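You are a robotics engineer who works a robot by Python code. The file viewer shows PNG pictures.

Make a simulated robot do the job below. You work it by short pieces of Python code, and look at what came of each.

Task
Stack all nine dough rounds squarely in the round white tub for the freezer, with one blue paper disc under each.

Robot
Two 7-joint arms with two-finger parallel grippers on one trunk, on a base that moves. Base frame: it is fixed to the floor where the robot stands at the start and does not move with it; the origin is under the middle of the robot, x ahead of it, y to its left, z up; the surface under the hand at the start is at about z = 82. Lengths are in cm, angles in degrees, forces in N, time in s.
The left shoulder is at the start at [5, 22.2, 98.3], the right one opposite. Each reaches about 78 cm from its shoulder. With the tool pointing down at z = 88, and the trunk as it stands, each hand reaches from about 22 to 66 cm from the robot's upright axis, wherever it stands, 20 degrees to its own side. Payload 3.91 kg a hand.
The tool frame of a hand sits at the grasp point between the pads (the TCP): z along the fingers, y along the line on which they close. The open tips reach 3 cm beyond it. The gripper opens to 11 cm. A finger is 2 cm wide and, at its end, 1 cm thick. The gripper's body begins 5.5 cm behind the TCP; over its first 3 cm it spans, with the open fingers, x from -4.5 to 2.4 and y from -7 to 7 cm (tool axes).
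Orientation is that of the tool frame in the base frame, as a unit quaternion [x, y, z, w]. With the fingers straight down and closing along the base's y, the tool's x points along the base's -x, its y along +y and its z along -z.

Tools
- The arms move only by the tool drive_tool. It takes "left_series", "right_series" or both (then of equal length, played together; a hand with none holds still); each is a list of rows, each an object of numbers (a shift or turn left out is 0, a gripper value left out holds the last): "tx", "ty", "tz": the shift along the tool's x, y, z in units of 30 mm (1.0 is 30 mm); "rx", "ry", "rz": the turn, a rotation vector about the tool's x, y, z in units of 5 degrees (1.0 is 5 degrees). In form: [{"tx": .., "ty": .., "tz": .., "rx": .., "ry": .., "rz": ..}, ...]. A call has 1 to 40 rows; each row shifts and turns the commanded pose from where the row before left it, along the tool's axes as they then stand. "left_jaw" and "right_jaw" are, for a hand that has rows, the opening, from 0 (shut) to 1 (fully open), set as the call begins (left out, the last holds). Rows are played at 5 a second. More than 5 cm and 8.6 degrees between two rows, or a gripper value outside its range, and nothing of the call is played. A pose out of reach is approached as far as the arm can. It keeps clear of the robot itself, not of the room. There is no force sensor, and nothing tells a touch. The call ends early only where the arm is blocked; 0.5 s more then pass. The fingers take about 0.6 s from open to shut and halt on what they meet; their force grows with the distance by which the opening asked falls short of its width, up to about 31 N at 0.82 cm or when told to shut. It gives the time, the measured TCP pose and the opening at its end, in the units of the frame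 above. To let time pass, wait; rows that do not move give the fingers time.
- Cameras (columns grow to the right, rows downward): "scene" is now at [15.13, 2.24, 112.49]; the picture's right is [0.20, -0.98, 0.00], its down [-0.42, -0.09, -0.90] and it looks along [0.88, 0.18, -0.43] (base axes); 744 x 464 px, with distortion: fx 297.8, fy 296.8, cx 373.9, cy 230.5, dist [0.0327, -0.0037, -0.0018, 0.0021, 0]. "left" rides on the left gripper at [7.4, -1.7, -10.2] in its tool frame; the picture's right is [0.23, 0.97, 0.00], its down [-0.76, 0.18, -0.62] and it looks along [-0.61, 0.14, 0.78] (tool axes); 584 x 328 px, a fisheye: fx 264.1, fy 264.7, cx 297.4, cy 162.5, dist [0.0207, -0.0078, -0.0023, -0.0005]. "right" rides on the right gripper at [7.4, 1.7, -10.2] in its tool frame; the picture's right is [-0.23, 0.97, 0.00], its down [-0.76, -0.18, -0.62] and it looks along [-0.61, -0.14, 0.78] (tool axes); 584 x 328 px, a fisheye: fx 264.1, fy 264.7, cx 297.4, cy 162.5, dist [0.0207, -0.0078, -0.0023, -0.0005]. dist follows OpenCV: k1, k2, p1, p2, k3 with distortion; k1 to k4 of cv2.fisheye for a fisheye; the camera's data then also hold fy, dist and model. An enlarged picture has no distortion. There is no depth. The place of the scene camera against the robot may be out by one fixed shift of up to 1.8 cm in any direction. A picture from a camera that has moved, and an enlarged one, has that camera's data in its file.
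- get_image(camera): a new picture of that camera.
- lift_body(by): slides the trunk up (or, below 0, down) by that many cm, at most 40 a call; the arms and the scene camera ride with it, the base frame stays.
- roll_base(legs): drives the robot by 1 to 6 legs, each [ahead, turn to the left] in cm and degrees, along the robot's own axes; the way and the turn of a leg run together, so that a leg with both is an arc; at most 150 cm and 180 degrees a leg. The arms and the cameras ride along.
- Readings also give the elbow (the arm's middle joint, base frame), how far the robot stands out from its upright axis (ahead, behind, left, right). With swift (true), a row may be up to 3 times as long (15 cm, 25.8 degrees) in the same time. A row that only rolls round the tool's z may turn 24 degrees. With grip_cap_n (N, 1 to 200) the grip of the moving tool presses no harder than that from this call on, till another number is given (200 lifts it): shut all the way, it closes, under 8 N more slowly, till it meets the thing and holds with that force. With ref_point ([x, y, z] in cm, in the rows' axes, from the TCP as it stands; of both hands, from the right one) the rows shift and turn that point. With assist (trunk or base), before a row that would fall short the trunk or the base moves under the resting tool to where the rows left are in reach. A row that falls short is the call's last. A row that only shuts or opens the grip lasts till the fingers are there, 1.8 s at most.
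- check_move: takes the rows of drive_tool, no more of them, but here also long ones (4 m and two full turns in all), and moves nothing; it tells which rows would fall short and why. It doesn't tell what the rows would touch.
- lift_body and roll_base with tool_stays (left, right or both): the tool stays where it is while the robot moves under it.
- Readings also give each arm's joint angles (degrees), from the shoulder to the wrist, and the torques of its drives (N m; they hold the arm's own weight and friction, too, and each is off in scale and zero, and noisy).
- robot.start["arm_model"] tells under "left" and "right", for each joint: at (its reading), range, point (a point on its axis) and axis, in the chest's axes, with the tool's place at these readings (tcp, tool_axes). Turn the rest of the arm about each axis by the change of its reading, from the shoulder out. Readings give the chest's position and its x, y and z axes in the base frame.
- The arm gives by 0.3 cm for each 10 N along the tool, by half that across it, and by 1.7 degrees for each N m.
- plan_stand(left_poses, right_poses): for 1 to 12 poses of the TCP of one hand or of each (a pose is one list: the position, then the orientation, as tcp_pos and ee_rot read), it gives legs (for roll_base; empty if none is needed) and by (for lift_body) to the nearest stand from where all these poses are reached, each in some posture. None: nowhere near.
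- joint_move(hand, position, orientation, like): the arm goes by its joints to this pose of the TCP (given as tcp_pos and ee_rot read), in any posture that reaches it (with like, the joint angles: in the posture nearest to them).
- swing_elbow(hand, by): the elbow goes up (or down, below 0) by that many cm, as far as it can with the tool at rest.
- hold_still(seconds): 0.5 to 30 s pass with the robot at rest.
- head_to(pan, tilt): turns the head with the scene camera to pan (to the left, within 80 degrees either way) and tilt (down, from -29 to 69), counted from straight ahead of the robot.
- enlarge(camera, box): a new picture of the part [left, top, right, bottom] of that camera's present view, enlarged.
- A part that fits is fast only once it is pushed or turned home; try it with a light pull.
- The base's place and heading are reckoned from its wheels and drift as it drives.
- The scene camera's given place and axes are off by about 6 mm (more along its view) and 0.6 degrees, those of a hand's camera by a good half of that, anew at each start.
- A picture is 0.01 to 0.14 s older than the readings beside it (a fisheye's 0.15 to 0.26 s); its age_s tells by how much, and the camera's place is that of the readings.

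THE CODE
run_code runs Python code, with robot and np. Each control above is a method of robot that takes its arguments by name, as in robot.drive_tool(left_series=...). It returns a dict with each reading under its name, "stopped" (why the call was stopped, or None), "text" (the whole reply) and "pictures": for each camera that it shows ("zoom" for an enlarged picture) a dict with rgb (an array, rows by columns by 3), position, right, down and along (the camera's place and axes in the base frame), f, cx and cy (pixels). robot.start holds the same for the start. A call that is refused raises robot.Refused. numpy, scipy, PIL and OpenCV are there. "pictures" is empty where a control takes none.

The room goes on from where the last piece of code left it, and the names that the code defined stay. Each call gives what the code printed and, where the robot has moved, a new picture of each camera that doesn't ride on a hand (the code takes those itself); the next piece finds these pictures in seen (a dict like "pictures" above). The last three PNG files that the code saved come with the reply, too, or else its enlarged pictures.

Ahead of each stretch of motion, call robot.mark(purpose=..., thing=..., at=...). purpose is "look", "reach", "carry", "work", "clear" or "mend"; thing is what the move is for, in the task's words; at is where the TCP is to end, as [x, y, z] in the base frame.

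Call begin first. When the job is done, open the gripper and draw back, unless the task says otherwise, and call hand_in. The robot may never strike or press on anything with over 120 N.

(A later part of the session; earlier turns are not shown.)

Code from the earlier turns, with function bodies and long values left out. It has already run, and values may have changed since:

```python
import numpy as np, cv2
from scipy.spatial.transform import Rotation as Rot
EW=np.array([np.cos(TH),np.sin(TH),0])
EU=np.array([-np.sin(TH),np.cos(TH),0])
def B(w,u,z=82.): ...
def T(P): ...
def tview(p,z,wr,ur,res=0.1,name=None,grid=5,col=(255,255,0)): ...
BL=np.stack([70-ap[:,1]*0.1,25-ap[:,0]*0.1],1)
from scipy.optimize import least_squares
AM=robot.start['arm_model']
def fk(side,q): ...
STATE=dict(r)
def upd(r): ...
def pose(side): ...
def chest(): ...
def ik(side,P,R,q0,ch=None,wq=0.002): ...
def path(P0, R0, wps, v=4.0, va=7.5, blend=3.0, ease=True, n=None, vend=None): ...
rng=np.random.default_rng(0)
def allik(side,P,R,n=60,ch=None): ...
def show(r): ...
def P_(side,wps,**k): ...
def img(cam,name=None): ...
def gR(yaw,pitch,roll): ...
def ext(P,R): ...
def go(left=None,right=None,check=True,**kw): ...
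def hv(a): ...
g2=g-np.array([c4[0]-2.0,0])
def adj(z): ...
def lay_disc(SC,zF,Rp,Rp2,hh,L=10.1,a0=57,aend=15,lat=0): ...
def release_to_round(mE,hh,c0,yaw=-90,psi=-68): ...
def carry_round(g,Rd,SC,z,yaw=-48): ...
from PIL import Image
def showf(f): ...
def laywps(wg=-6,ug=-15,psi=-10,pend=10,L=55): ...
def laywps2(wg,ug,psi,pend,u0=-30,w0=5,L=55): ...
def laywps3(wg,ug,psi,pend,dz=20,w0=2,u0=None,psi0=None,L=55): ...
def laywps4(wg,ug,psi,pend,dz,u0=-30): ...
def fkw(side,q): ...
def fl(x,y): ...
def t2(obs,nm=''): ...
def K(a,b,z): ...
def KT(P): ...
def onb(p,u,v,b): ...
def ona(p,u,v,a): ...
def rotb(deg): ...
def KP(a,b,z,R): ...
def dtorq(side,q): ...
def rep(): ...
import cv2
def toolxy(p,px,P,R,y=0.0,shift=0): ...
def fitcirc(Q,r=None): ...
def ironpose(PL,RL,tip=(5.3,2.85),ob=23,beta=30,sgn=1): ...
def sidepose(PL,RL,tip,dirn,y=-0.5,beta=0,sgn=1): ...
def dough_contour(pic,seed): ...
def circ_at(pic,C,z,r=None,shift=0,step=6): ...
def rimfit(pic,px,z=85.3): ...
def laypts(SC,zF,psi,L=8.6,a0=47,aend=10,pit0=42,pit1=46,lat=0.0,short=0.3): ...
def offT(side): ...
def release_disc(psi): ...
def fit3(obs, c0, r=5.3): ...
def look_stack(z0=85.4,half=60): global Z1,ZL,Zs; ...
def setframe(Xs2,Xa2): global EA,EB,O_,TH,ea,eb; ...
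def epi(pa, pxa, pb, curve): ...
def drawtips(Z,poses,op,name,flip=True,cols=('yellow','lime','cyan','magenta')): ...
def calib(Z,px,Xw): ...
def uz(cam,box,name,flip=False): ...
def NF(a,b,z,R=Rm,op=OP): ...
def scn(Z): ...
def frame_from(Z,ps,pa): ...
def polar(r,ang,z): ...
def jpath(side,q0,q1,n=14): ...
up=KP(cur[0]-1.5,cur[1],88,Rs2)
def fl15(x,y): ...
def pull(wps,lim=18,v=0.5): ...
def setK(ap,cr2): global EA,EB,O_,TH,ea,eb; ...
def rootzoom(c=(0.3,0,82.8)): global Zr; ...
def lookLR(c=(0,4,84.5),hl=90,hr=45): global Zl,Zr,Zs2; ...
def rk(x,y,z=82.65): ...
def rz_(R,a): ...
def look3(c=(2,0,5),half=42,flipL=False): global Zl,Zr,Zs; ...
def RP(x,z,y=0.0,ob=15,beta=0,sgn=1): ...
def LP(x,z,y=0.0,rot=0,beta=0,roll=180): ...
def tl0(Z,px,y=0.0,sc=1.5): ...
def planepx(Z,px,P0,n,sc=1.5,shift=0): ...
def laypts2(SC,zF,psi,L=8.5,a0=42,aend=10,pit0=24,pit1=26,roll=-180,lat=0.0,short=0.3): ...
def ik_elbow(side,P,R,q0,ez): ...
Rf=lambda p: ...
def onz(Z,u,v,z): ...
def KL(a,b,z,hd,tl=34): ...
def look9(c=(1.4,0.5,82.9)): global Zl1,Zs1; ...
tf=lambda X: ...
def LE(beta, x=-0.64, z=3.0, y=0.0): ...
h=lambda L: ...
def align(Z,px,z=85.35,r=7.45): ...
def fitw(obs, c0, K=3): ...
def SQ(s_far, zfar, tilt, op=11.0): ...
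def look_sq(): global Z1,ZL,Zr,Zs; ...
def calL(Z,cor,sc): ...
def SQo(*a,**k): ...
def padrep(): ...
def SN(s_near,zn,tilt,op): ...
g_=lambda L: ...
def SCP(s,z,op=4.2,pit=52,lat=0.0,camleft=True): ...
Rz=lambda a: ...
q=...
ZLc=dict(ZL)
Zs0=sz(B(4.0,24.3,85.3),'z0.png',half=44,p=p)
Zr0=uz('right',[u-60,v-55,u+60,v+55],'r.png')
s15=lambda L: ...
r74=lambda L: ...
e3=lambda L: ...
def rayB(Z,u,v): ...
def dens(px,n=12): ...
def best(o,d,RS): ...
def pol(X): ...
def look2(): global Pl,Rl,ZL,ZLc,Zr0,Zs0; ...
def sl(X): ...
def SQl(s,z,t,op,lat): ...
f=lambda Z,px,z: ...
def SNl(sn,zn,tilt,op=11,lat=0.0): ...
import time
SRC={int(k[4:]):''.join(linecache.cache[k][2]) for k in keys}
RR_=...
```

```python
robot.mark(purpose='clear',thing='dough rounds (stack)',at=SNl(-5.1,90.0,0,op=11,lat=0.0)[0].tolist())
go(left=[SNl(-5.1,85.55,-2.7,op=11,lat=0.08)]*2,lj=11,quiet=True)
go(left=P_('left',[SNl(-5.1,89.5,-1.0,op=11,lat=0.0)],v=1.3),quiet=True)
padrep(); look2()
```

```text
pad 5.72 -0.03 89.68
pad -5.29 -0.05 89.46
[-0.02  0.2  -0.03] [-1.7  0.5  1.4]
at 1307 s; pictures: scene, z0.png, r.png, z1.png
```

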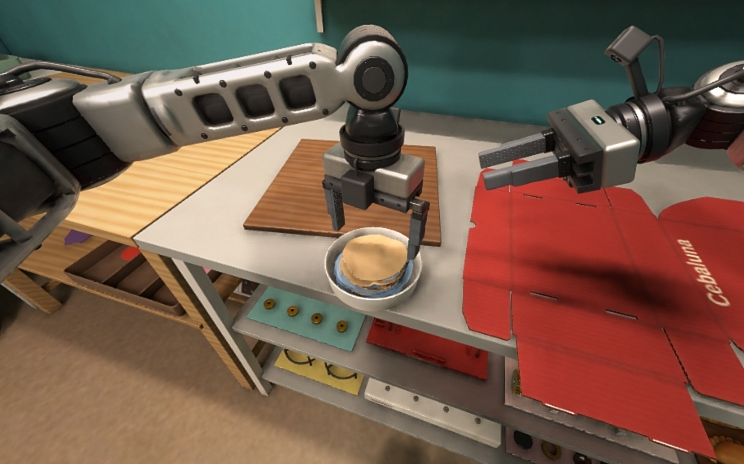

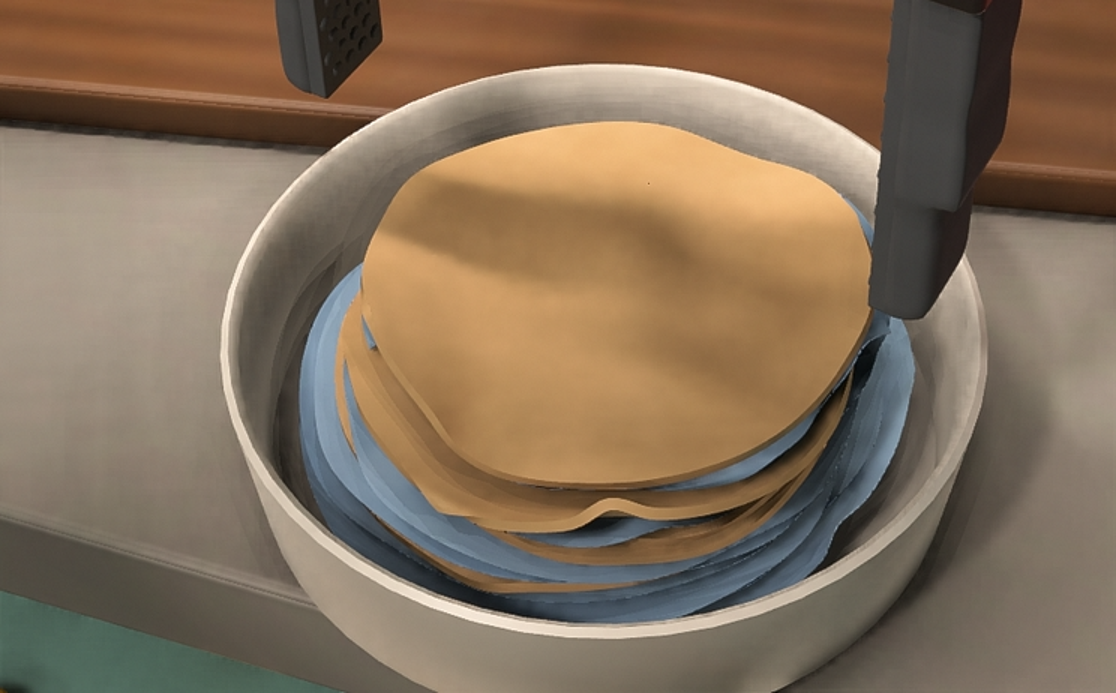

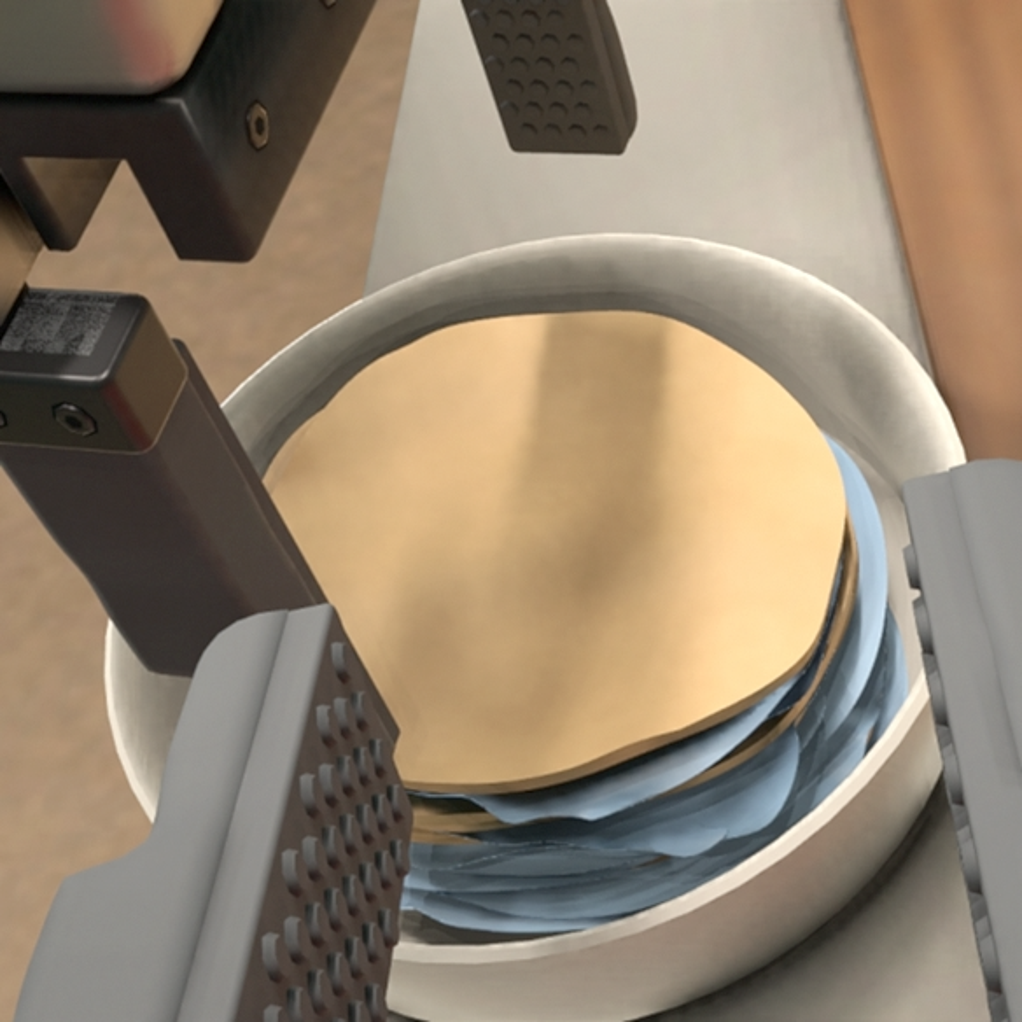

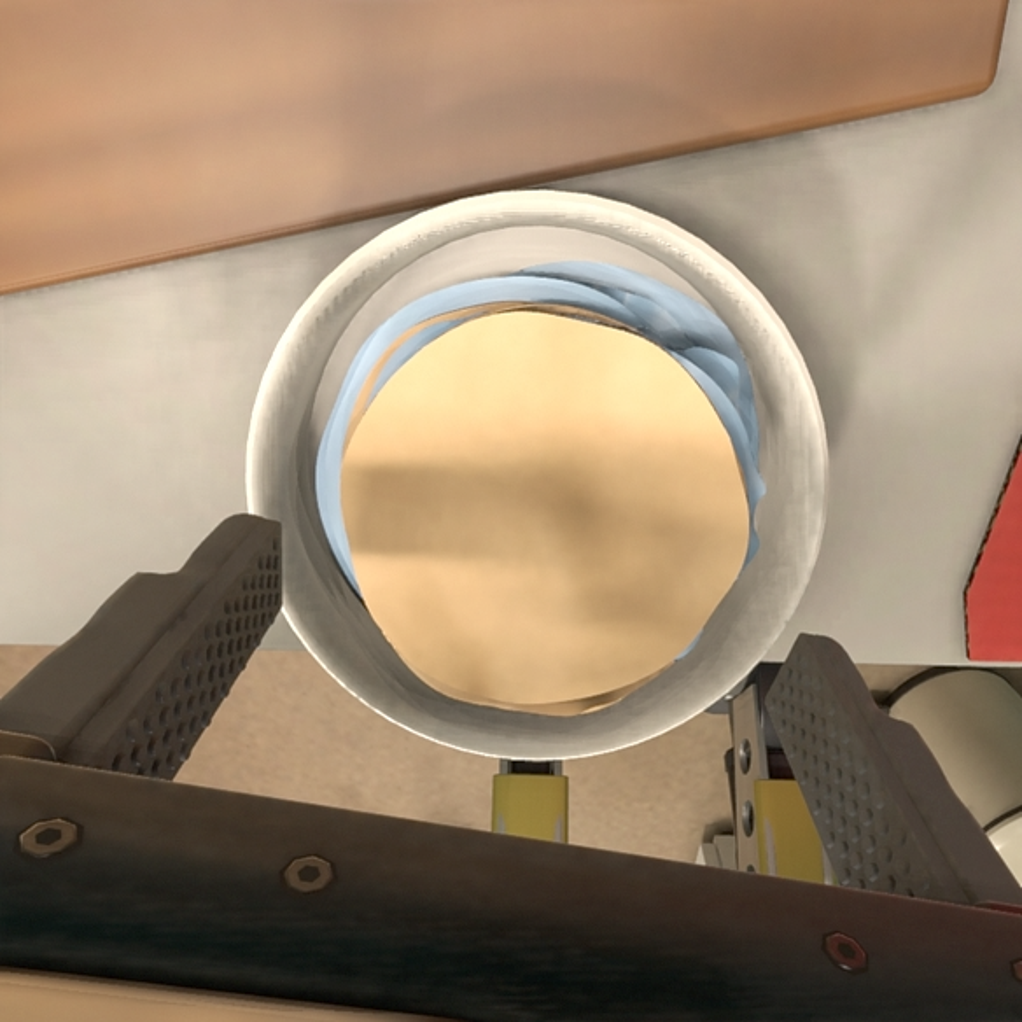

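```python
rl15=r74([(246,480),(256,405),(285,340),(335,275),(400,225),(470,197),(540,189),(620,201),(690,236),(755,295),(805,370),(828,460),(822,550),(795,620),(735,690),(650,742),(550,760),(460,750),(380,715),(320,665),(283,612)])
c_=fitcirc(np.array([onz(ZLc,u,v,85.35)[:2] for u,v in rl15]))[0]; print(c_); TC=c_[:2].copy()
rs=s15([(220,358),(235,275),(276,205),(396,110),(496,75),(596,65),(696,74),(796,108),(961,260),(987,360),(970,445),(912,528),(822,589),(724,623),(594,638),(484,626),(384,589),(296,526),(238,443)])
As=align(Zs0,rs,z=85.35,r=7.38); Al=align(ZLc,rl15,z=85.35,r=7.38); Ar=align(Zr0,RR_,z=85.35,r=7.38)
r8l=r74([(365,610),(390,650),(425,685),(460,700),(520,710),(560,715),(595,711),(625,697),(650,680)])
r8s=s15([(358,296),(345,325),(344,350),(355,395),(380,450),(410,485),(438,511),(500,528),(560,527),(590,514),(612,499),(655,516),(700,513),(760,490),(805,450),(840,400),(852,372)])
f8=fitw([(Al,r8l),(As,r8s)],[5.4,23.2,85.6],K=3); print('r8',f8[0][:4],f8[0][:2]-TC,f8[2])
r9l=r74([(341,490),(352,430),(385,380),(435,338),(490,314),(530,311),(600,322),(665,350),(715,405),(742,470),(750,530),(740,580),(700,635),(660,673),(600,696),(520,703),(450,690),(395,650),(360,590)])
r9s=s15([(362,280),(378,225),(410,180),(470,148),(540,130),(620,121),(680,129),(750,156),(810,173),(850,205),(868,260),(865,330),(830,385),(790,428),(730,460),(660,480),(580,484),(500,475),(455,448),(420,398),(380,340)])
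r9r=r74([(280,455),(330,402),(385,355),(450,324),(520,314),(630,310),(700,330),(770,375),(825,440),(847,505),(836,580),(818,640),(775,686),(710,718),(640,745),(560,772),(480,783),(420,783)])
f9=fitw([(Ar,r9r),(Al,r9l),(As,r9s)],[6.0,23.0,86.0],K=3); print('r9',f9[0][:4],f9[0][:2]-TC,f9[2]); 
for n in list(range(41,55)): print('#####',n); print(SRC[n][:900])
```

```text
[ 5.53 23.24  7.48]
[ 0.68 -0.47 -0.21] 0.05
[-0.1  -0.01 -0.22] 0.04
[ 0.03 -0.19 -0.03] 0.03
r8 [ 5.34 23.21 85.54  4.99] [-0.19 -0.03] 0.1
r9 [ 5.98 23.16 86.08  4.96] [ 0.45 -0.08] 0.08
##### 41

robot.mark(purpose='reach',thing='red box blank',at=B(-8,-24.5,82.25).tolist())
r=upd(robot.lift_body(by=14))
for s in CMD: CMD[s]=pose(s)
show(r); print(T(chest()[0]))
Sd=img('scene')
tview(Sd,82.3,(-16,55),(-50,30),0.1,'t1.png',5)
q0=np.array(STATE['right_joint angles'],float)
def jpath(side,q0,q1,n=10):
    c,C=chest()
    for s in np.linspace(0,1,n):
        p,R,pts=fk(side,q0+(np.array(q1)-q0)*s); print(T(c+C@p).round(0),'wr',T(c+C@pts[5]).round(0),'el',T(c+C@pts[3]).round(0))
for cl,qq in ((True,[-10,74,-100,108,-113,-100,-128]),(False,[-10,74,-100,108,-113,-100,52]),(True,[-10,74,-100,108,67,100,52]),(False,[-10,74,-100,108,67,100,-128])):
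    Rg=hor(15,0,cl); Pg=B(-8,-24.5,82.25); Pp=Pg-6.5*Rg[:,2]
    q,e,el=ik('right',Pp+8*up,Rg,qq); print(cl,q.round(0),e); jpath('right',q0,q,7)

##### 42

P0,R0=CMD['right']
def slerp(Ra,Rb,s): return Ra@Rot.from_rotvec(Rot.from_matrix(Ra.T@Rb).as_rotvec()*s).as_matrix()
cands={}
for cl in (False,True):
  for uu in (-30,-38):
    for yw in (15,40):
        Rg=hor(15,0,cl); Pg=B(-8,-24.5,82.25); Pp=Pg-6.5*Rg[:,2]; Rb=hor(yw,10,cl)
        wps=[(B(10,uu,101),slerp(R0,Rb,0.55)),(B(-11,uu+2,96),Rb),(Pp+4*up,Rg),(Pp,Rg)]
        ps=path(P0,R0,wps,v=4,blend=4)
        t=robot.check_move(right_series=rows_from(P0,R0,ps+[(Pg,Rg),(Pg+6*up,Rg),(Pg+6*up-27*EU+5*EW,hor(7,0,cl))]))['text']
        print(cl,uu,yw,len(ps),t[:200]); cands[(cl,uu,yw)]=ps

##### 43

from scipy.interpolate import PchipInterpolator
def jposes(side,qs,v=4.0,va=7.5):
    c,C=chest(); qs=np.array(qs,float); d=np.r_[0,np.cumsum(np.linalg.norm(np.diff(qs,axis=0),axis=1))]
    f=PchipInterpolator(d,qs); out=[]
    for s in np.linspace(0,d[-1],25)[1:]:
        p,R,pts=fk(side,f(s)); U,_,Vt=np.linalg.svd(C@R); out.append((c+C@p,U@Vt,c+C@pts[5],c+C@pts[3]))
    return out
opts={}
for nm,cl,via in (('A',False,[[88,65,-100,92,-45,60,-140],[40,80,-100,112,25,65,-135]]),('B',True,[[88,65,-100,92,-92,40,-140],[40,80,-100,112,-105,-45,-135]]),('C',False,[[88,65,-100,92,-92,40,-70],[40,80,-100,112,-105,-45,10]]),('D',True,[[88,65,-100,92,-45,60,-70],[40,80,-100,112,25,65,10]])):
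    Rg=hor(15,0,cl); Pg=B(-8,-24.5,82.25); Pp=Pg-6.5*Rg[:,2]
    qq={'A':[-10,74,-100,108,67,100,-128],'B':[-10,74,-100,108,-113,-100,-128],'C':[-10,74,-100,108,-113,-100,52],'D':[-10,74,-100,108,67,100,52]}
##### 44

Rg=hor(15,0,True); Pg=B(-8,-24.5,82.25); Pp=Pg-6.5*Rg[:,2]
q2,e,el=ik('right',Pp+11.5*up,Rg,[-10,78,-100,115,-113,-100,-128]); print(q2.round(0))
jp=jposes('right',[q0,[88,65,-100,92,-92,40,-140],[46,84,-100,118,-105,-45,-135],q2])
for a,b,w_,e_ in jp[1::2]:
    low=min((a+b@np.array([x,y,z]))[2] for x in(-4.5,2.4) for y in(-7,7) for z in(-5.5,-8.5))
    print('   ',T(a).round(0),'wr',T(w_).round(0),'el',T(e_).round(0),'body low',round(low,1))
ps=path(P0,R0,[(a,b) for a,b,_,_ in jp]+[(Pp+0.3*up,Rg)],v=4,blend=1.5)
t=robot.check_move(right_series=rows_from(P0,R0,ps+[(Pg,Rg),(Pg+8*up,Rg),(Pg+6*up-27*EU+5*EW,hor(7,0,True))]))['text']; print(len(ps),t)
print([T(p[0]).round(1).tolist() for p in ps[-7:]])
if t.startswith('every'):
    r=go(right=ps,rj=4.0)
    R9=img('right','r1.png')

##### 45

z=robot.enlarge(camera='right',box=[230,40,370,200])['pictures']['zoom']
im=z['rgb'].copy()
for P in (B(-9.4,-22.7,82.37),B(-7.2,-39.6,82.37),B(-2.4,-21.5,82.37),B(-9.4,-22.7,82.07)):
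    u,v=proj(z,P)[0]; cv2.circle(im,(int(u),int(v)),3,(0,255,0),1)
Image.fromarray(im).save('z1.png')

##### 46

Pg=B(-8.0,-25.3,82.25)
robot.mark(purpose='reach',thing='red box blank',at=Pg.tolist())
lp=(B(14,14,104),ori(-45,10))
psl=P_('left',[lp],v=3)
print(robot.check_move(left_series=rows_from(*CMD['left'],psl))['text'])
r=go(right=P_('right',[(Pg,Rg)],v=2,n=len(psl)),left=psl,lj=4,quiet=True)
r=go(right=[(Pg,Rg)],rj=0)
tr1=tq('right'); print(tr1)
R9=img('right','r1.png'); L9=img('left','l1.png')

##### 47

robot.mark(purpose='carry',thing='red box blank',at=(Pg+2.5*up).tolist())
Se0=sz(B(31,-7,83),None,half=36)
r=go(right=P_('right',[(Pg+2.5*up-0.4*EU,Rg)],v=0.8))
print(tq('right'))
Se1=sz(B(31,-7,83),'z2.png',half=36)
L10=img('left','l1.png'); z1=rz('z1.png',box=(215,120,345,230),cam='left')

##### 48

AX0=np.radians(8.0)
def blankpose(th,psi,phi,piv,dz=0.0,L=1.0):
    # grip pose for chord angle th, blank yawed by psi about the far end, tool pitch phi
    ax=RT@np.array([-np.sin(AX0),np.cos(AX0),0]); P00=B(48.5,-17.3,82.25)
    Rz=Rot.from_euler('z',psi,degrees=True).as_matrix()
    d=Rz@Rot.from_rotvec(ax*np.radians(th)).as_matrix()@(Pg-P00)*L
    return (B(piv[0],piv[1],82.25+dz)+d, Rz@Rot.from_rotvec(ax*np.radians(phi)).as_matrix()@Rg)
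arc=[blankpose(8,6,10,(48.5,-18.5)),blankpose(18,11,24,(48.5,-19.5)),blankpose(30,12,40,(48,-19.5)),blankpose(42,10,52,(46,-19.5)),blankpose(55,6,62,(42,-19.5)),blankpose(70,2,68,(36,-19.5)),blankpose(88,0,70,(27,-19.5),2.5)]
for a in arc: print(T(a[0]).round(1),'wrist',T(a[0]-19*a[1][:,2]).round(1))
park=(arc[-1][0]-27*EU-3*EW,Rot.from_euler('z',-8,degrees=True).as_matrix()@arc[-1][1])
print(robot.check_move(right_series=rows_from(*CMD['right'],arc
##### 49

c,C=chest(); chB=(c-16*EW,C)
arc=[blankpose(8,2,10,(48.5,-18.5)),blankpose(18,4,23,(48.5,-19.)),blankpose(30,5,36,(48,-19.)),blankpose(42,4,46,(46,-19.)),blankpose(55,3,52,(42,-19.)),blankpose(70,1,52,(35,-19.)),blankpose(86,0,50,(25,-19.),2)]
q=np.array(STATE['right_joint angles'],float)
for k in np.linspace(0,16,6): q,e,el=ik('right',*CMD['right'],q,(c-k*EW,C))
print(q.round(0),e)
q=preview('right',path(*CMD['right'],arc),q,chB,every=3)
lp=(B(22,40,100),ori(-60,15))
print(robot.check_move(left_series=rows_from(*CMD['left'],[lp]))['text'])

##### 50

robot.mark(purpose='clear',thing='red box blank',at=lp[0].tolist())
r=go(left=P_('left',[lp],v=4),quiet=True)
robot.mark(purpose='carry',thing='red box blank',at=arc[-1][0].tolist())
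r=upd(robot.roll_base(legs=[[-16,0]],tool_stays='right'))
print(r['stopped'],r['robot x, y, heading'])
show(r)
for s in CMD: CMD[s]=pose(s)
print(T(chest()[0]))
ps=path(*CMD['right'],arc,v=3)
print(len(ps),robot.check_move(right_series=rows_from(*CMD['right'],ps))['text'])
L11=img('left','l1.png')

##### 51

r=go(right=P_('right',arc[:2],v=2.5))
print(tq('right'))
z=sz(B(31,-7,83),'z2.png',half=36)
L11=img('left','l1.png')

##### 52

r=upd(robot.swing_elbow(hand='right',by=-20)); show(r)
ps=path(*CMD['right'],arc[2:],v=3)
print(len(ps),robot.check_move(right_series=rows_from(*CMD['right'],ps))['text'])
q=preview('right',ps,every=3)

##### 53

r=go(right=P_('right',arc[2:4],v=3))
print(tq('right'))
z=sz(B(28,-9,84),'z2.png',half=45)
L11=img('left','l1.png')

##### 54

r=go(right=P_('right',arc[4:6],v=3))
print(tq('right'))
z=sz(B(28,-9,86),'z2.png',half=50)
at 1307 s; pictures: none, as the robot has not moved
```

```python
robot.mark(purpose='look',thing='red box blank',at=pose('right')[0].tolist())
r=upd(robot.head_to(pan=-16,tilt=36)); show(r)
p=img('scene'); Sb0=p
tview(p,82.3,(-15,60),(-60,35),res=0.1,name='t.png',grid=5)
print(np.array(AM['right']['range']).round(0).tolist())
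print(T(chest()[0]),T(np.array(p['position'])),STATE['robot x, y, heading'])
```

```text
left wuz [ 5.89 23.32 92.54] off [-0.01  0.2  -0.06] rot [-0.2  0.2 -0.1] w 11.01 q [86.0, 35.0, -78.0, 102.0, 89.0, -99.0, -124.0] elb [ -8.  49. 107.]
right wuz [ 12.74   8.53 100.77] off [-0.02 -0.02 -0.02] rot [-0.1 -0.  -0.1] w 4.01 q [80.0, 33.0, -72.0, 76.0, -41.0, 67.0, -68.0] elb [ -7. -26. 104.]
t 1308.6 stopped None
[[-66.0, 170.0], [-23.0, 147.0], [-147.0, 147.0], [2.0, 144.0], [-164.0, 164.0], [-115.0, 115.0], [-172.0, 172.0]]
[-37.77  10.58 108.  ] [-23.5    7.77 120.27] [1.7, 10.99, 13.3]
at 1309 s; pictures: scene, t.png
```

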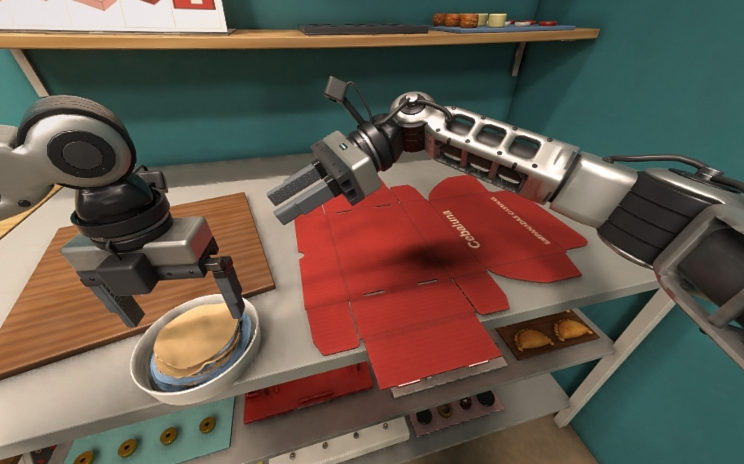

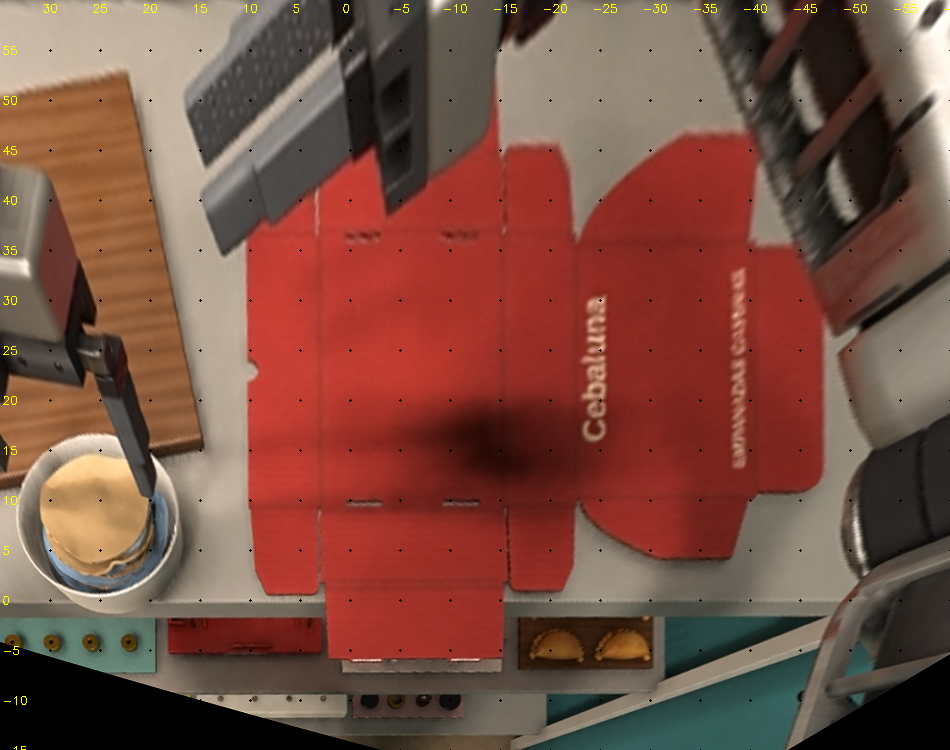

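```python
p0=robot.start['pictures']['scene']
Image.fromarray(p0['rgb']).resize((1116,696),Image.BICUBIC).save('z0.png')
im=tview(p0,82.3,(-15,60),(-65,35),res=0.1,name=None,grid=5)
pts=np.stack([(35-BL[:,1])/0.1,(60-BL[:,0])/0.1],1).astype(np.int32); cv2.polylines(im,[pts],True,(0,255,0),1); Image.fromarray(im).save('t.png')
```

```text
at 1309 s; pictures: z0.png, t.png
```

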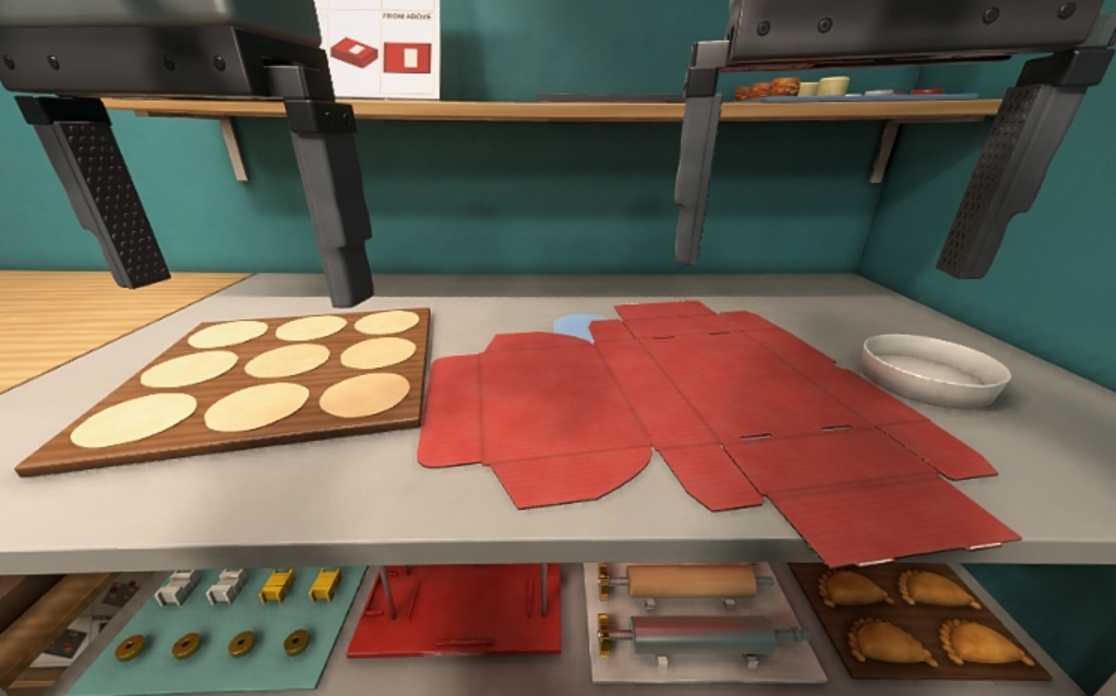

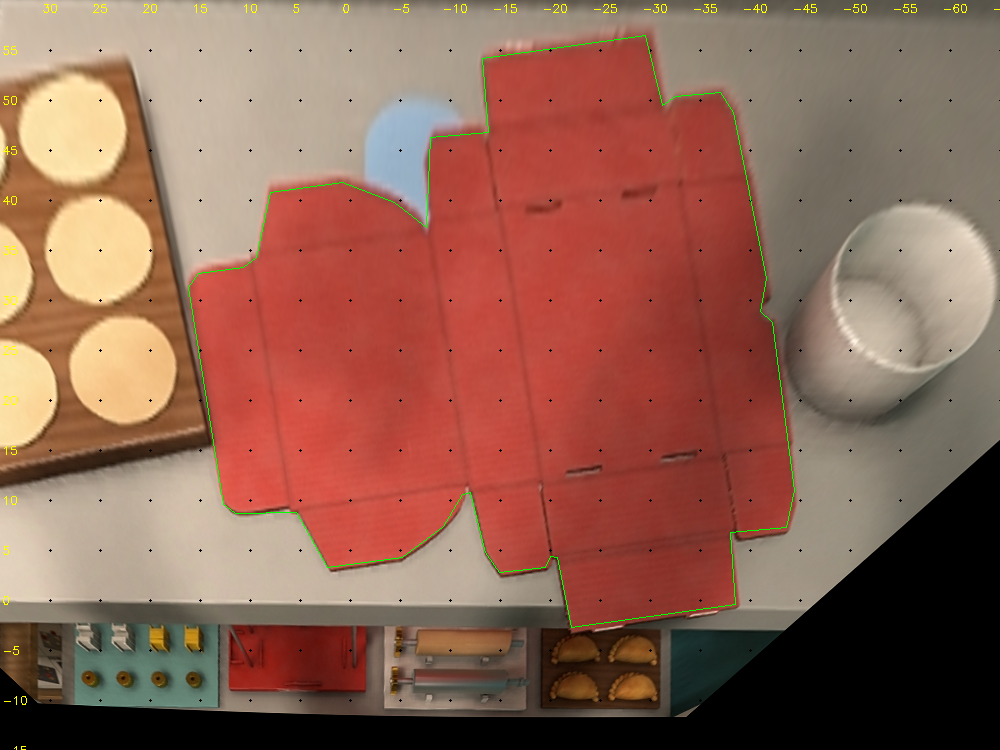

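```python
c,C=chest()
# blank outline in a frame aligned with the blank: x toward the lid, z along its depth, origin 1.5 cm inside the near flap, 3 cm from its lid-side end
a8=np.radians(8.0); zb=np.array([np.cos(a8),np.sin(a8)]); xb=np.array([-zb[1],zb[0]])
G0=np.array([-2.8,-22.1])+1.5*zb-3.0*xb; print('orig grip',G0)
BLb=np.stack([(BL-G0)@xb,0*BL[:,0],(BL-G0)@zb],1); print(BLb.min(0),BLb.max(0))
def arcpose(g,psi,roll,th,phi,slide=0.0,dz=0.0,L=55.5,dy=0.0):
    e=hv(psi); a=np.radians(th)
    p=np.array(g)+(L-slide-L*np.cos(a))*e
    return (B(p[0],p[1]+dy,82.3+L*np.sin(a)+dz),gR(psi,phi,roll))
def segd(Q,a,b):
    t=np.clip((Q-a)@(b-a)/((b-a)@(b-a)),0,1); return np.linalg.norm(Q-a-np.outer(t,b-a),axis=1).min()
BLd=dens(np.vstack([BLb,BLb[:1]]),4)
def simr(poses,q,ch,every=2,hang=False):
    c_,C_=ch
    for i,(P,R) in enumerate(poses):
        q,e,el=ik('right',P,R,q,ch)
        if i%every==0 or i==len(poses)-1 or e>0.2:
            s=''
            if hang:
                pts=[T(c_+C_@x) for x in fk('right',q)[2]]; Q=T(P+BLd@R.T)
                s='w %.0f..%.0f u %.0f..%.0f z %.0f arm %.0f head %.0f'%(Q[:,0].min(),Q[:,0].max(),Q[:,1].min(),Q[:,1].max(),Q[:,2].min(),min(segd(Q,pts[1],pts[3]),segd(Q,pts[3],pts[5])),np.linalg.norm(Q-(T(c_)+[10,0,11]),axis=1).min())
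            print(i,T(P).round(0),q.round(0),round(e,2),'el',el.round(0),s)
    return q
g1=(-4.4,-12.5)
for dzc,dw in ((14.5,0),(14.5,-4),(8,-4)):
    ch=(c+dzc*up+dw*EW,C)
    for pit in (5,15):
        sol=allik('right',B(*g1,82.3),gR(0,pit,180),n=25,ch=ch)
        print(dzc,dw,pit,[(q.round(0).tolist(),round(el[2])) for q,el in sol][:6])
```

```text
orig grip [ -0.9  -24.86]
[-21.26   0.    -1.5 ] [36.18  0.   56.18]
Traceback (most recent call last):
  File "code640", line 26, in <module>
    ch=(c+dzc*up+dw*EW,C)
          ~~~^~~
TypeError: can't multiply sequence by non-int of type 'float'
at 1309 s; pictures: none, as the robot has not moved
```

```python
up=np.array([0,0,1.]); print(EW,EU)
for dzc,dw in ((14.5,0),(14.5,-4),(8,-4)):
    ch=(c+dzc*up+dw*EW,C)
    for pit in (5,15):
        sol=allik('right',B(*g1,82.3),gR(0,pit,180),n=25,ch=ch)
        print(dzc,dw,pit,[(q.round(0).tolist(),round(el[2])) for q,el in sol][:6])
```

```text
[0.98 0.22 0.  ] [-0.22  0.98  0.  ]
14.5 0 5 [([-35.0, 16.0, -12.0, 103.0, 48.0, 26.0, -127.0], 98), ([-20.0, 42.0, -45.0, 103.0, -94.0, -54.0, 35.0], 100), ([-34.0, -16.0, 16.0, 103.0, 128.0, -27.0, 133.0], 98), ([17.0, 52.0, -95.0, 103.0, -73.0, -81.0, 38.0], 103), ([-32.0, -23.0, 23.0, 103.0, -64.0, 34.0, -40.0], 98), ([159.0, 139.0, 137.0, 103.0, -94.0, -53.0, 35.0], 100)]
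14.5 0 15 [([-39.0, 4.0, -1.0, 111.0, 47.0, 4.0, -133.0], 98), ([170.0, 129.0, 122.0, 111.0, -72.0, -58.0, 25.0], 103), ([-23.0, 43.0, -39.0, 111.0, 102.0, 46.0, -160.0], 101), ([153.0, 141.0, 147.0, 111.0, 100.0, 41.0, -161.0], 101), ([-38.0, 12.0, -7.0, 111.0, -100.0, -12.0, 19.0], 98), ([-39.0, 1.0, 1.0, 111.0, 1.0, 3.0, -89.0], 98)]
14.5 -4 5 [([-10.0, 43.0, -50.0, 100.0, -87.0, -54.0, 33.0], 100), ([-12.0, 42.0, -47.0, 100.0, 92.0, 52.0, -147.0], 100), ([18.0, 50.0, -89.0, 100.0, -72.0, -74.0, 38.0], 103), ([-30.0, 3.0, -1.0, 100.0, 9.0, 15.0, -96.0], 96), ([-25.0, -23.0, 24.0, 100.0, 109.0, -32.0, 145.0], 97), ([15.0, 50.0, -85.0, 100.0, 107.0, 73.0, -143.0], 103)]
14.5 -4 15 [([28.0, 54.0, -99.0, 107.0, 123.0, 73.0, -147.0], 105), ([170.0, 134.0, 131.0, 107.0, 111.0, 50.0, -160.0], 101), ([-30.0, 14.0, -9.0, 107.0, -80.0, -13.0, 1.0], 97), ([0.0, 51.0, -63.0, 107.0, -66.0, -58.0, 24.0], 102), ([-31.0, 0.0, 2.0, 107.0, 39.0, -2.0, -128.0], 96), ([63.0, 37.0, -147.0, 107.0, 143.0, 95.0, -126.0], 110)]
8 -4 5 [([22.0, 58.0, -90.0, 115.0, -66.0, -76.0, 30.0], 100), ([67.0, 42.0, -147.0, 115.0, -46.0, -104.0, 48.0], 105), ([32.0, 58.0, -102.0, 115.0, 117.0, 81.0, -148.0], 101), ([-10.0, 51.0, -50.0, 115.0, 105.0, 57.0, -158.0], 96), ([-34.0, 1.0, 2.0, 115.0, -8.0, 4.0, -81.0], 90), ([-34.0, 4.0, -1.0, 115.0, -140.0, -5.0, 53.0], 90)]
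8 -4 15 [([-28.0, 34.0, -21.0, 122.0, 123.0, 34.0, 172.0], 93), ([72.0, 45.0, -147.0, 122.0, -39.0, -95.0, 45.0], 108), ([51.0, 58.0, -120.0, 122.0, -48.0, -83.0, 32.0], 104), ([-34.0, -5.0, 5.0, 122.0, 23.0, -14.0, -115.0], 90), ([-9.0, 54.0, -49.0, 122.0, -58.0, -55.0, 10.0], 97), ([-34.0, 2.0, 1.0, 122.0, -2.0, -13.0, -86.0], 90)]
at 1309 s; pictures: none, as the robot has not moved
```

```python
ch=(c+14.5*up,C)
lift=[arcpose(g1,0,180,0,4),arcpose(g1,0,180,8,12),arcpose(g1,0,180,18,24),arcpose(g1,0,180,30,36,0.5),arcpose(g1,0,180,42,46,3,dy=-1),arcpose(g1,0,180,55,52,8,dy=-2),arcpose(g1,0,180,70,54,18,1,dy=-3)]
roll=[(B(2,-17,143),gR(0,54,180)),(B(-4,-20,144),gR(-8,59,140)),(B(-6,-21,145),gR(-15,60,90)),(B(-5,-21,146),gR(-12,58,30)),(B(3,-24,142),gR(4,54,0))]
g2=(-2.0,-26.3)
lay=[arcpose(g2,7,0,70,52,20,1),arcpose(g2,7,0,55,52,8),arcpose(g2,8,0,42,46,3),arcpose(g2,8,0,30,36,0.5),arcpose(g2,8,0,18,26),arcpose(g2,8,0,8,20),arcpose(g2,8,0,2,18)]
for a in lift+lay: print(T(a[0]).round(1),end=' ')
print()
q=np.array([17,52,-95,103,-73,-81,38.])
q=simr(path(*lift[0],lift[1:],v=4),q,ch,3)
print('roll'); q=simr(path(*lift[-1],roll,v=4,va=10),q,ch,2,True)
print('lay'); q=simr(path(*roll[-1],lay,v=4),q,ch,3)
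```

```text
Traceback (most recent call last):
  File "code642", line 2, in <module>
    lift=[arcpose(g1,0,180,0,4),arcpose(g1,0,180,8,12),arcpose(g1,0,180,18,24),arcpose(g1,0,180,30,36,0.5),arcpose(g1,0,180,42,46,3,dy=-1),arcpose(g1,0,180,55,52,8,dy=-2),arcpose(g1,0,180,70,54,18,1,dy=-3)]
          ~~~~~~~^^^^^^^^^^^^^^
  File "code640", line 8, in arcpose
    p=np.array(g)+(L-slide-L*np.cos(a))*e
      ~~~~~~~~~~~^~~~~~~~~~~~~~~~~~~~~~~~
ValueError: operands could not be broadcast together with shapes (2,) (3,)
at 1309 s; pictures: none, as the robot has not moved
```

```python
h2=lambda a:np.array([np.cos(np.radians(a)),np.sin(np.radians(a))])
def arcpose(g,psi,roll,th,phi,slide=0.0,dz=0.0,L=55.5,dy=0.0):
    a=np.radians(th); p=np.array(g)+(L-slide-L*np.cos(a))*h2(psi)
    return (B(p[0],p[1]+dy,82.3+L*np.sin(a)+dz),gR(psi,phi,roll))
print(hv(0) if callable(hv) else hv, type(g1), g1)
lift=[arcpose(g1,0,180,0,4),arcpose(g1,0,180,8,12),arcpose(g1,0,180,18,24),arcpose(g1,0,180,30,36,0.5),arcpose(g1,0,180,42,46,3,dy=-1),arcpose(g1,0,180,55,52,8,dy=-2),arcpose(g1,0,180,70,54,18,1,dy=-3)]
roll=[(B(2,-17,143),gR(0,54,180)),(B(-4,-20,144),gR(-8,59,140)),(B(-6,-21,145),gR(-15,60,90)),(B(-5,-21,146),gR(-12,58,30)),(B(3,-24,142),gR(4,54,0))]
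g2=(-2.0,-26.3)
lay=[arcpose(g2,7,0,70,52,20,1),arcpose(g2,7,0,55,52,8),arcpose(g2,8,0,42,46,3),arcpose(g2,8,0,30,36,0.5),arcpose(g2,8,0,18,26),arcpose(g2,8,0,8,20),arcpose(g2,8,0,2,18)]
for a in lift+lay: print(T(a[0]).round(1),end=' ')
print()
q=np.array([17,52,-95,103,-73,-81,38.])
q=simr(path(*lift[0],lift[1:],v=4),q,ch,3)
print('roll'); q=simr(path(*lift[-1],roll,v=4,va=10),q,ch,2,True)
print('lay'); q=simr(path(*roll[-1],lay,v=4),q,ch,3)
```

```text
[1. 0. 0.] <class 'tuple'> (-4.4, -12.5)
[ -4.4 -12.5  82.3] [ -3.9 -12.5  90. ] [ -1.7 -12.5  99.5] [  2.5 -12.5 110. ] [  6.9 -13.5 119.4] [ 11.3 -14.5 127.8] [ 14.1 -15.5 135.5] [ 14.4 -24.3 135.5] [ 13.5 -24.4 127.8] [  9.1 -24.7 119.4] [  4.9 -25.3 110. ] [  0.7 -25.9  99.5] [ -1.5 -26.2  90. ] [ -2.  -26.3  84.2] 
0 [ -4. -13.  84.] [ 18.  53. -95. 106. -72. -81.  36.] 0.0 el [-27. -34. 104.] 
3 [ -3. -12.  95.] [ 28.  69. -89. 138. -45. -75.  15.] 0.0 el [-27. -39. 112.] 
4 [ -2. -12.  99.] [ 34.  72. -85. 144. -30. -74.   8.] 0.79 el [-26. -39. 114.] 
5 [ -1. -12. 102.] [ 44.  73. -81. 144. -11. -71.   1.] 2.91 el [-25. -39. 115.] 
6 [  1. -12. 106.] [ 57.  73. -75. 144.  13. -72.  -8.] 3.37 el [-23. -39. 117.] 
7 [  2. -13. 110.] [ 67.  72. -70. 144.  34. -78. -15.] 2.17 el [-22. -39. 119.] 
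9 [  6. -13. 117.] [ 81.  68. -61. 136.  59. -87. -26.] 0.0 el [-20. -38. 121.] 
12 [ 11. -14. 127.] [  96.   54.  -58.  109.   74. -101.  -42.] 0.0 el [-14. -34. 126.] 
15 [ 14. -15. 135.] [ 108.   43.  -58.   86.   75. -108.  -53.] 0.0 el [-11. -31. 130.] 
roll
0 [ 13. -16. 136.] [ 109.   44.  -57.   87.   76. -109.  -52.] 0.0 el [-11. -31. 131.] w 12..46 u -52..6 z 91 arm 16 head 42
2 [  7. -16. 140.] [ 119.   48.  -60.   92.   85. -115.  -48.] 0.0 el [-14. -32. 134.] w 6..40 u -53..5 z 95 arm 15 head 37
4 [  1. -18. 143.] [ 137.   53.  -74.   93.   99. -115.  -52.] 0.0 el [-19. -34. 137.] w -1..33 u -54..3 z 96 arm 15 head 32
6 [ -3. -19. 144.] [ 152.   55.  -90.   94.  107. -115.  -73.] 0.0 el [-24. -35. 139.] w -8..31 u -54..-1 z 93 arm 16 head 25
8 [ -5. -20. 144.] [ 162.   55. -101.   94.  112. -115.  -94.] 0.0 el [-26. -35. 140.] w -13..35 u -49..-6 z 91 arm 16 head 23
10 [ -5. -21. 145.] [ 168.   54. -107.   93.  114. -115. -115.] 0.0 el [-28. -35. 141.] w -18..40 u -41..-12 z 90 arm 15 head 26
12 [ -6. -21. 145.] [ 170.   54. -110.   93.  114. -115. -136.] 0.16 el [-28. -34. 141.] w -20..43 u -30..-19 z 90 arm 11 head 31
14 [ -6. -21. 145.] [ 169.   53. -109.   92.  113. -115. -156.] 0.0 el [-28. -34. 141.] w -20..44 u -32..-15 z 91 arm 11 head 36
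16 [ -5. -21. 146.] [ 167.   54. -105.   94.  112. -115. -172.] 1.11 el [-28. -34. 141.] w -17..41 u -38..-4 z 93 arm 9 head 40
17 [ -5. -21. 146.] [ 162.   55.  -98.   99.  112. -115. -172.] 4.3 el [-26. -35. 140.] w -15..39 u -40..1 z 94 arm 9 head 41
18 [ -4. -21. 146.] [ 156.   56.  -90.  104.  110. -115. -172.] 7.54 el [-25. -35. 139.] w -13..36 u -42..5 z 95 arm 10 head 41
19 [ -3. -22. 145.] [ 147.   57.  -80.  110.  108. -115. -172.] 10.96 el [-23. -35. 138.] w -9..34 u -43..8 z 96 arm 13 head 41
20 [ -1. -23. 144.] [ 139.   56.  -73.  115.  105. -115. -172.] 14.58 el [-21. -35. 137.] w -6..32 u -44..11 z 96 arm 16 head 40
21 [  1. -23. 143.] [ 133.   55.  -67.  121.  104. -115. -172.] 18.33 el [-19. -35. 136.] w -2..34 u -44..12 z 96 arm 18 head 38
22 [  2. -24. 142.] [ 129.   54.  -64.  125.  102. -115. -172.] 21.81 el [-18. -34. 135.] w 1..36 u -45..13 z 96 arm 20 head 35
23 [  3. -24. 142.] [ 128.   53.  -63.  127.  102. -115. -172.] 23.08 el [-18. -34. 135.] w 2..37 u -45..14 z 97 arm 20 head 35
lay
0 [  4. -24. 141.] [ 126.   53.  -63.  127.  100. -115. -172.] 23.4 el [-17. -34. 135.] 
1 [  7. -24. 140.] [ 122.   52.  -64.  128.   94. -115. -172.] 24.37 el [-16. -34. 134.] 
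2 [ 11. -24. 138.] [ 168.   43. -147.  126.   69.  -55. -172.] 22.01 el [-26. -31. 144.] 
3 [ 13. -24. 135.] [ 162.   44. -147.  123.   63.  -52. -172.] 21.28 el [-24. -31. 143.] 
4 [ 14. -24. 132.] [ 157.   45. -147.  123.   60.  -51. -172.] 20.03 el [-22. -32. 142.] 
5 [ 13. -24. 128.] [ 154.   47. -147.  125.   57.  -53. -172.] 18.52 el [-22. -33. 141.] 
6 [ 12. -25. 125.] [ 151.   50. -147.  127.   53.  -54. -172.] 16.86 el [-21. -34. 139.] 
7 [ 10. -25. 121.] [ 148.   54. -147.  131.   48.  -56. -172.] 15.3 el [-21. -35. 137.] 
8 [  8. -25. 118.] [ 144.   59. -147.  133.   41.  -57. -172.] 13.81 el [-21. -36. 135.] 
9 [  7. -25. 114.] [ 136.   66. -147.  135.   29.  -57. -172.] 12.35 el [-22. -38. 131.] 
10 [  5. -25. 111.] [ 126.   77. -147.  134.    9.  -50. -172.] 10.83 el [-25. -40. 126.] 
11 [  4. -25. 107.] [ 117.   90. -147.  131.  -10.  -37. -172.] 8.6 el [-30. -41. 122.] 
12 [  2. -26. 104.] [  34.  106.  -65.  134.   -6.  -24. -172.] 0.01 el [-35. -41. 128.] 
15 [ -1. -26.  93.] [  31.   92.  -89.  122.  -63.  -41. -131.] 0.0 el [-32. -41. 122.] 
18 [ -2. -26.  84.] [  25.   78.  -94.  105.  -77.  -53. -121.] 0.0 el [-29. -40. 115.]
at 1309 s; pictures: none, as the robot has not moved
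```

```python
rgR=np.array(AM['right']['range'],float)
def ikm(side,P,R,q0,ch,wl=0.02):
    c_,C_=ch; pl=C_.T@(P-c_); Rl=C_.T@R; rg=np.array(AM[side]['range'],float); q0=np.clip(np.array(q0,float),rg[:,0]+.5,rg[:,1]-.5)
    def f(q):
        p,Rq_,_=fk(side,q); m=np.minimum(q-rg[:,0],rg[:,1]-q)
        return np.concatenate([p-pl,Rot.from_matrix(Rl.T@Rq_).as_rotvec()*30,0.004*(q-q0),wl*0.2*np.maximum(0,20-m)])
    s=least_squares(f,q0,bounds=(rg[:,0],rg[:,1]),max_nfev=25,xtol=1e-3,ftol=1e-3)
    return s.x,np.linalg.norm(s.fun[:6]),T(c_+C_@fk(side,s.x)[2][3])
def prop(poses,q,ch,side='right'):
    out=[];mx=0;jump=0
    for P,R in poses:
        q2,e,el=ikm(side,P,R,q,ch); jump=max(jump,np.abs(q2-q).max()); q=q2; mx=max(mx,e); out.append(q)
    return np.array(out),mx,jump
t0=time.time()
ch=(c+16*up-6*EW,C)
sol=allik('right',*roll[0],n=40,ch=ch); print(time.time()-t0)
for q,el in sol: print(q.round(0),el.round(0))
```

```text
9.594902753829956
[ 157.   47. -116.   86.  110.  -89.  -55.] [-29. -32. 144.]
[ 120.   46.  -60.   86.   83. -115.  -52.] [-20. -32. 136.]
[170. -23. 138.  86.  46.  72.  52.] [-32.  -1. 151.]
[ -4. 147.  30.  86. 134. -72. -66.] [-35. -27. 149.]
[ -4. 147.  30.  86. -46.  72. 114.] [-35. -27. 149.]
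[ 170.   39. -139.   86.  -56.   78.  119.] [-33. -29. 147.]
[120.  46. -60.  86. -97. 115. 128.] [-20. -32. 136.]
[143.  49. -96.  86. -79.  98. 127.] [-26. -33. 141.]
[ -60.  134.  120.   86.   83. -115.  -52.] [-20. -32. 136.]
at 1309 s; pictures: none, as the robot has not moved
```

```python
def rod(a,t):
    K_=np.array([[0,-a[2],a[1]],[a[2],0,-a[0]],[-a[1],a[0],0]]); return np.eye(3)+np.sin(t)*K_+(1-np.cos(t))*K_@K_
MD={s:dict(at=np.array(AM[s]['at'],float),ax=np.array(AM[s]['axis'],float)/np.linalg.norm(np.array(AM[s]['axis'],float),axis=1)[:,None],pt=np.array(AM[s]['point'],float),rg=np.array(AM[s]['range'],float)) for s in ('left','right')}
for s in MD:
    p_,R_,_=fk(s,MD[s]['at']); MD[s]['p0']=p_; MD[s]['R0']=R_
def ffk(s,q):
    m=MD[s]; R_=np.eye(3); t=np.zeros(3); A=np.zeros((7,3)); Pj=np.zeros((7,3)); d=np.radians(q-m['at'])
    for i in range(7):
        A[i]=R_@m['ax'][i]; Pj[i]=R_@m['pt'][i]+t
        Ri=rod(m['ax'][i],d[i]); t=t+R_@(m['pt'][i]-Ri@m['pt'][i]); R_=R_@Ri
    return R_@m['p0']+t,R_@m['R0'],A,Pj
q=np.array(STATE['right_joint angles'],float); print(ffk('right',q)[0],fk('right',q)[0])
def fik(s,P,R,q,ch,it=25,gain=0.15):
    c_,C_=ch; pl=C_.T@(P-c_); Rl=C_.T@R; rg=MD[s]['rg']; q=np.clip(np.array(q,float),rg[:,0],rg[:,1])
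    for k in range(it):
        p,Rq_,A,Pj=ffk(s,q); E=Rl@Rq_.T; v=np.array([E[2,1]-E[1,2],E[0,2]-E[2,0],E[1,0]-E[0,1]])/2
        sn=np.linalg.norm(v); an=np.arctan2(sn,(np.trace(E)-1)/2); v=v*(an/sn if sn>1e-9 else 1)
        e=np.r_[pl-p,30*v]
        if np.linalg.norm(e)<0.03 and k>2: break
        J=np.vstack([np.cross(A,p-Pj).T,30*A.T]); m=np.minimum(q-rg[:,0],rg[:,1]-q); W_=np.clip(m/15,0.02,1)
        sg=np.where(q-rg[:,0]<rg[:,1]-q,1,-1)
        dq0=np.linalg.lstsq(J,e,rcond=None)[0]; W_=np.where(dq0*sg>0,1,W_)
        Jw=J*W_; Ji=(W_[:,None]*J.T)@np.linalg.inv(Jw@J.T+0.05*np.eye(6))
        g=np.radians(sg*np.maximum(0,25-m))*gain if k<3 else np.zeros(7)
        dq=Ji@e+g-Ji@(J@g); n=np.abs(dq).max()
        q=np.clip(q+np.degrees(dq*min(1,0.4/max(n,1e-9))),rg[:,0],rg[:,1])
    return q,np.linalg.norm(e),T(c_+C_@Pj[3])
def prop(poses,q,ch,side='right'):
    out=[];mx=0;jump=0
    for P,R in poses:
        q2,e,el=fik(side,P,R,q,ch); jump=max(jump,np.abs(q2-q).max()); q=q2; mx=max(mx,e); out.append(np.r_[q,e,el[2]])
    return np.array(out),mx,jump
def fall(side,P,R,ch,n=60):
    rg=MD[side]['rg']; out=[]
    for i in range(n):
        q,e,el=fik(side,P,R,rng.uniform(rg[:,0],rg[:,1]),ch,it=40)
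        if e<0.1 and all(np.abs(q-o[0]).max()>20 for o in out): out.append((q,el))
    return out
t0=time.time(); sol=fall('right',*roll[0],ch); print(time.time()-t0,len(sol))
```

```text
[50.55 -2.48 -7.25] [50.55 -2.48 -7.25]
0.7705719470977783 13
at 1309 s; pictures: none, as the robot has not moved
```

```python
def plan_all(dw,dzc,p0=10,verbose=False):
    ch=(c+dzc*up+dw*EW,C)
    lift=[arcpose(g1,0,180,0,p0),arcpose(g1,0,180,8,max(p0+4,14)),arcpose(g1,0,180,18,25),arcpose(g1,0,180,30,36,0.5),arcpose(g1,0,180,42,46,4,dy=-1),arcpose(g1,0,180,55,52,10,dy=-2),arcpose(g1,0,180,70,54,22,1,dy=-3)]
    A_=path(*lift[0],lift[1:],v=3,ease=False); B_=path(*lift[-1],roll,v=4,va=8,ease=False); C_=path(*roll[-1],lay,v=3,ease=False)
    res=[]
    for q,el in fall('right',*lift[0],ch,n=50):
        o,mx,j=prop(A_+B_+C_,q,ch)
        res.append((round(mx,1),round(j),q.round(0).tolist(),round(el[2]),int(np.argmax(o[:,7]>0.3)),o))
    res.sort(key=lambda x:(x[0],x[1]))
    print(dw,dzc,p0,len(A_),len(B_),len(C_))
    for x in res[:4]: print('   ',x[:5])
    return res
RES={}
for dw,dzc in ((0,16),(-6,16),(-11,16),(-6,10),(-11,10)):
    RES[dw,dzc]=plan_all(dw,dzc)
```

```text
0 16 10 19 26 23
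    (np.float64(21.1), 110, [-32.0, -22.0, 22.0, 103.0, -72.0, 30.0, -33.0], 99, 5)
    (np.float64(21.1), 110, [-37.0, 4.0, -2.0, 103.0, -164.0, -14.0, 77.0], 99, 5)
    (np.float64(27.4), 128, [157.0, 141.0, 141.0, 103.0, 89.0, 47.0, -149.0], 101, 3)
    (np.float64(36.4), 152, [170.0, 133.0, 122.0, 103.0, -82.0, -60.0, 32.0], 103, 5)
-6 16 10 19 26 23
    (np.float64(20.2), 153, [-21.0, -23.0, 25.0, 98.0, -84.0, 28.0, -25.0], 97, 5)
    (np.float64(20.2), 153, [-24.0, 18.0, -15.0, 98.0, -106.0, -20.0, 31.0], 97, 5)
    (np.float64(35.2), 110, [-24.0, -14.0, 15.0, 98.0, 109.0, -19.0, 150.0], 97, 5)
    (np.float64(35.2), 110, [-26.0, -1.0, 3.0, 98.0, 163.0, -8.0, 106.0], 96, 5)
-11 16 10 19 26 23
    (np.float64(7.6), 95, [-16.0, 11.0, -9.0, 92.0, -112.0, -11.0, 32.0], 95, 4)
    (np.float64(7.6), 95, [-15.0, -13.0, 15.0, 92.0, -79.0, 16.0, -23.0], 95, 4)
    (np.float64(7.6), 95, [-17.0, 3.0, -1.0, 92.0, -159.0, -5.0, 72.0], 95, 4)
    (np.float64(32.3), 103, [-16.0, -9.0, 11.0, 92.0, 110.0, -12.0, 152.0], 95, 5)
-6 10 10 19 26 23
    (np.float64(18.5), 103, [-29.0, 0.0, 2.0, 112.0, -157.0, 3.0, 67.0], 91, 4)
    (np.float64(18.5), 103, [-29.0, -2.0, 4.0, 112.0, -131.0, 5.0, 40.0], 91, 4)
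    (np.float64(18.5), 103, [-26.0, -20.0, 17.0, 112.0, -105.0, 22.0, 2.0], 92, 4)
    (np.float64(32.2), 110, [-29.0, 2.0, 0.0, 112.0, 164.0, 3.0, 108.0], 91, 4)
-11 10 10 19 26 23
    (np.float64(7.5), 103, [-16.0, -20.0, 19.0, 106.0, -115.0, 23.0, 9.0], 90, 3)
    (np.float64(7.5), 103, [-20.0, -1.0, 3.0, 106.0, -162.0, 7.0, 72.0], 89, 3)
    (np.float64(22.5), 137, [-20.0, 4.0, -1.0, 106.0, 161.0, 7.0, 113.0], 89, 4)
    (np.float64(22.5), 137, [-17.0, 22.0, -16.0, 106.0, 116.0, 21.0, 172.0], 91, 4)
at 1309 s; pictures: none, as the robot has not moved
```

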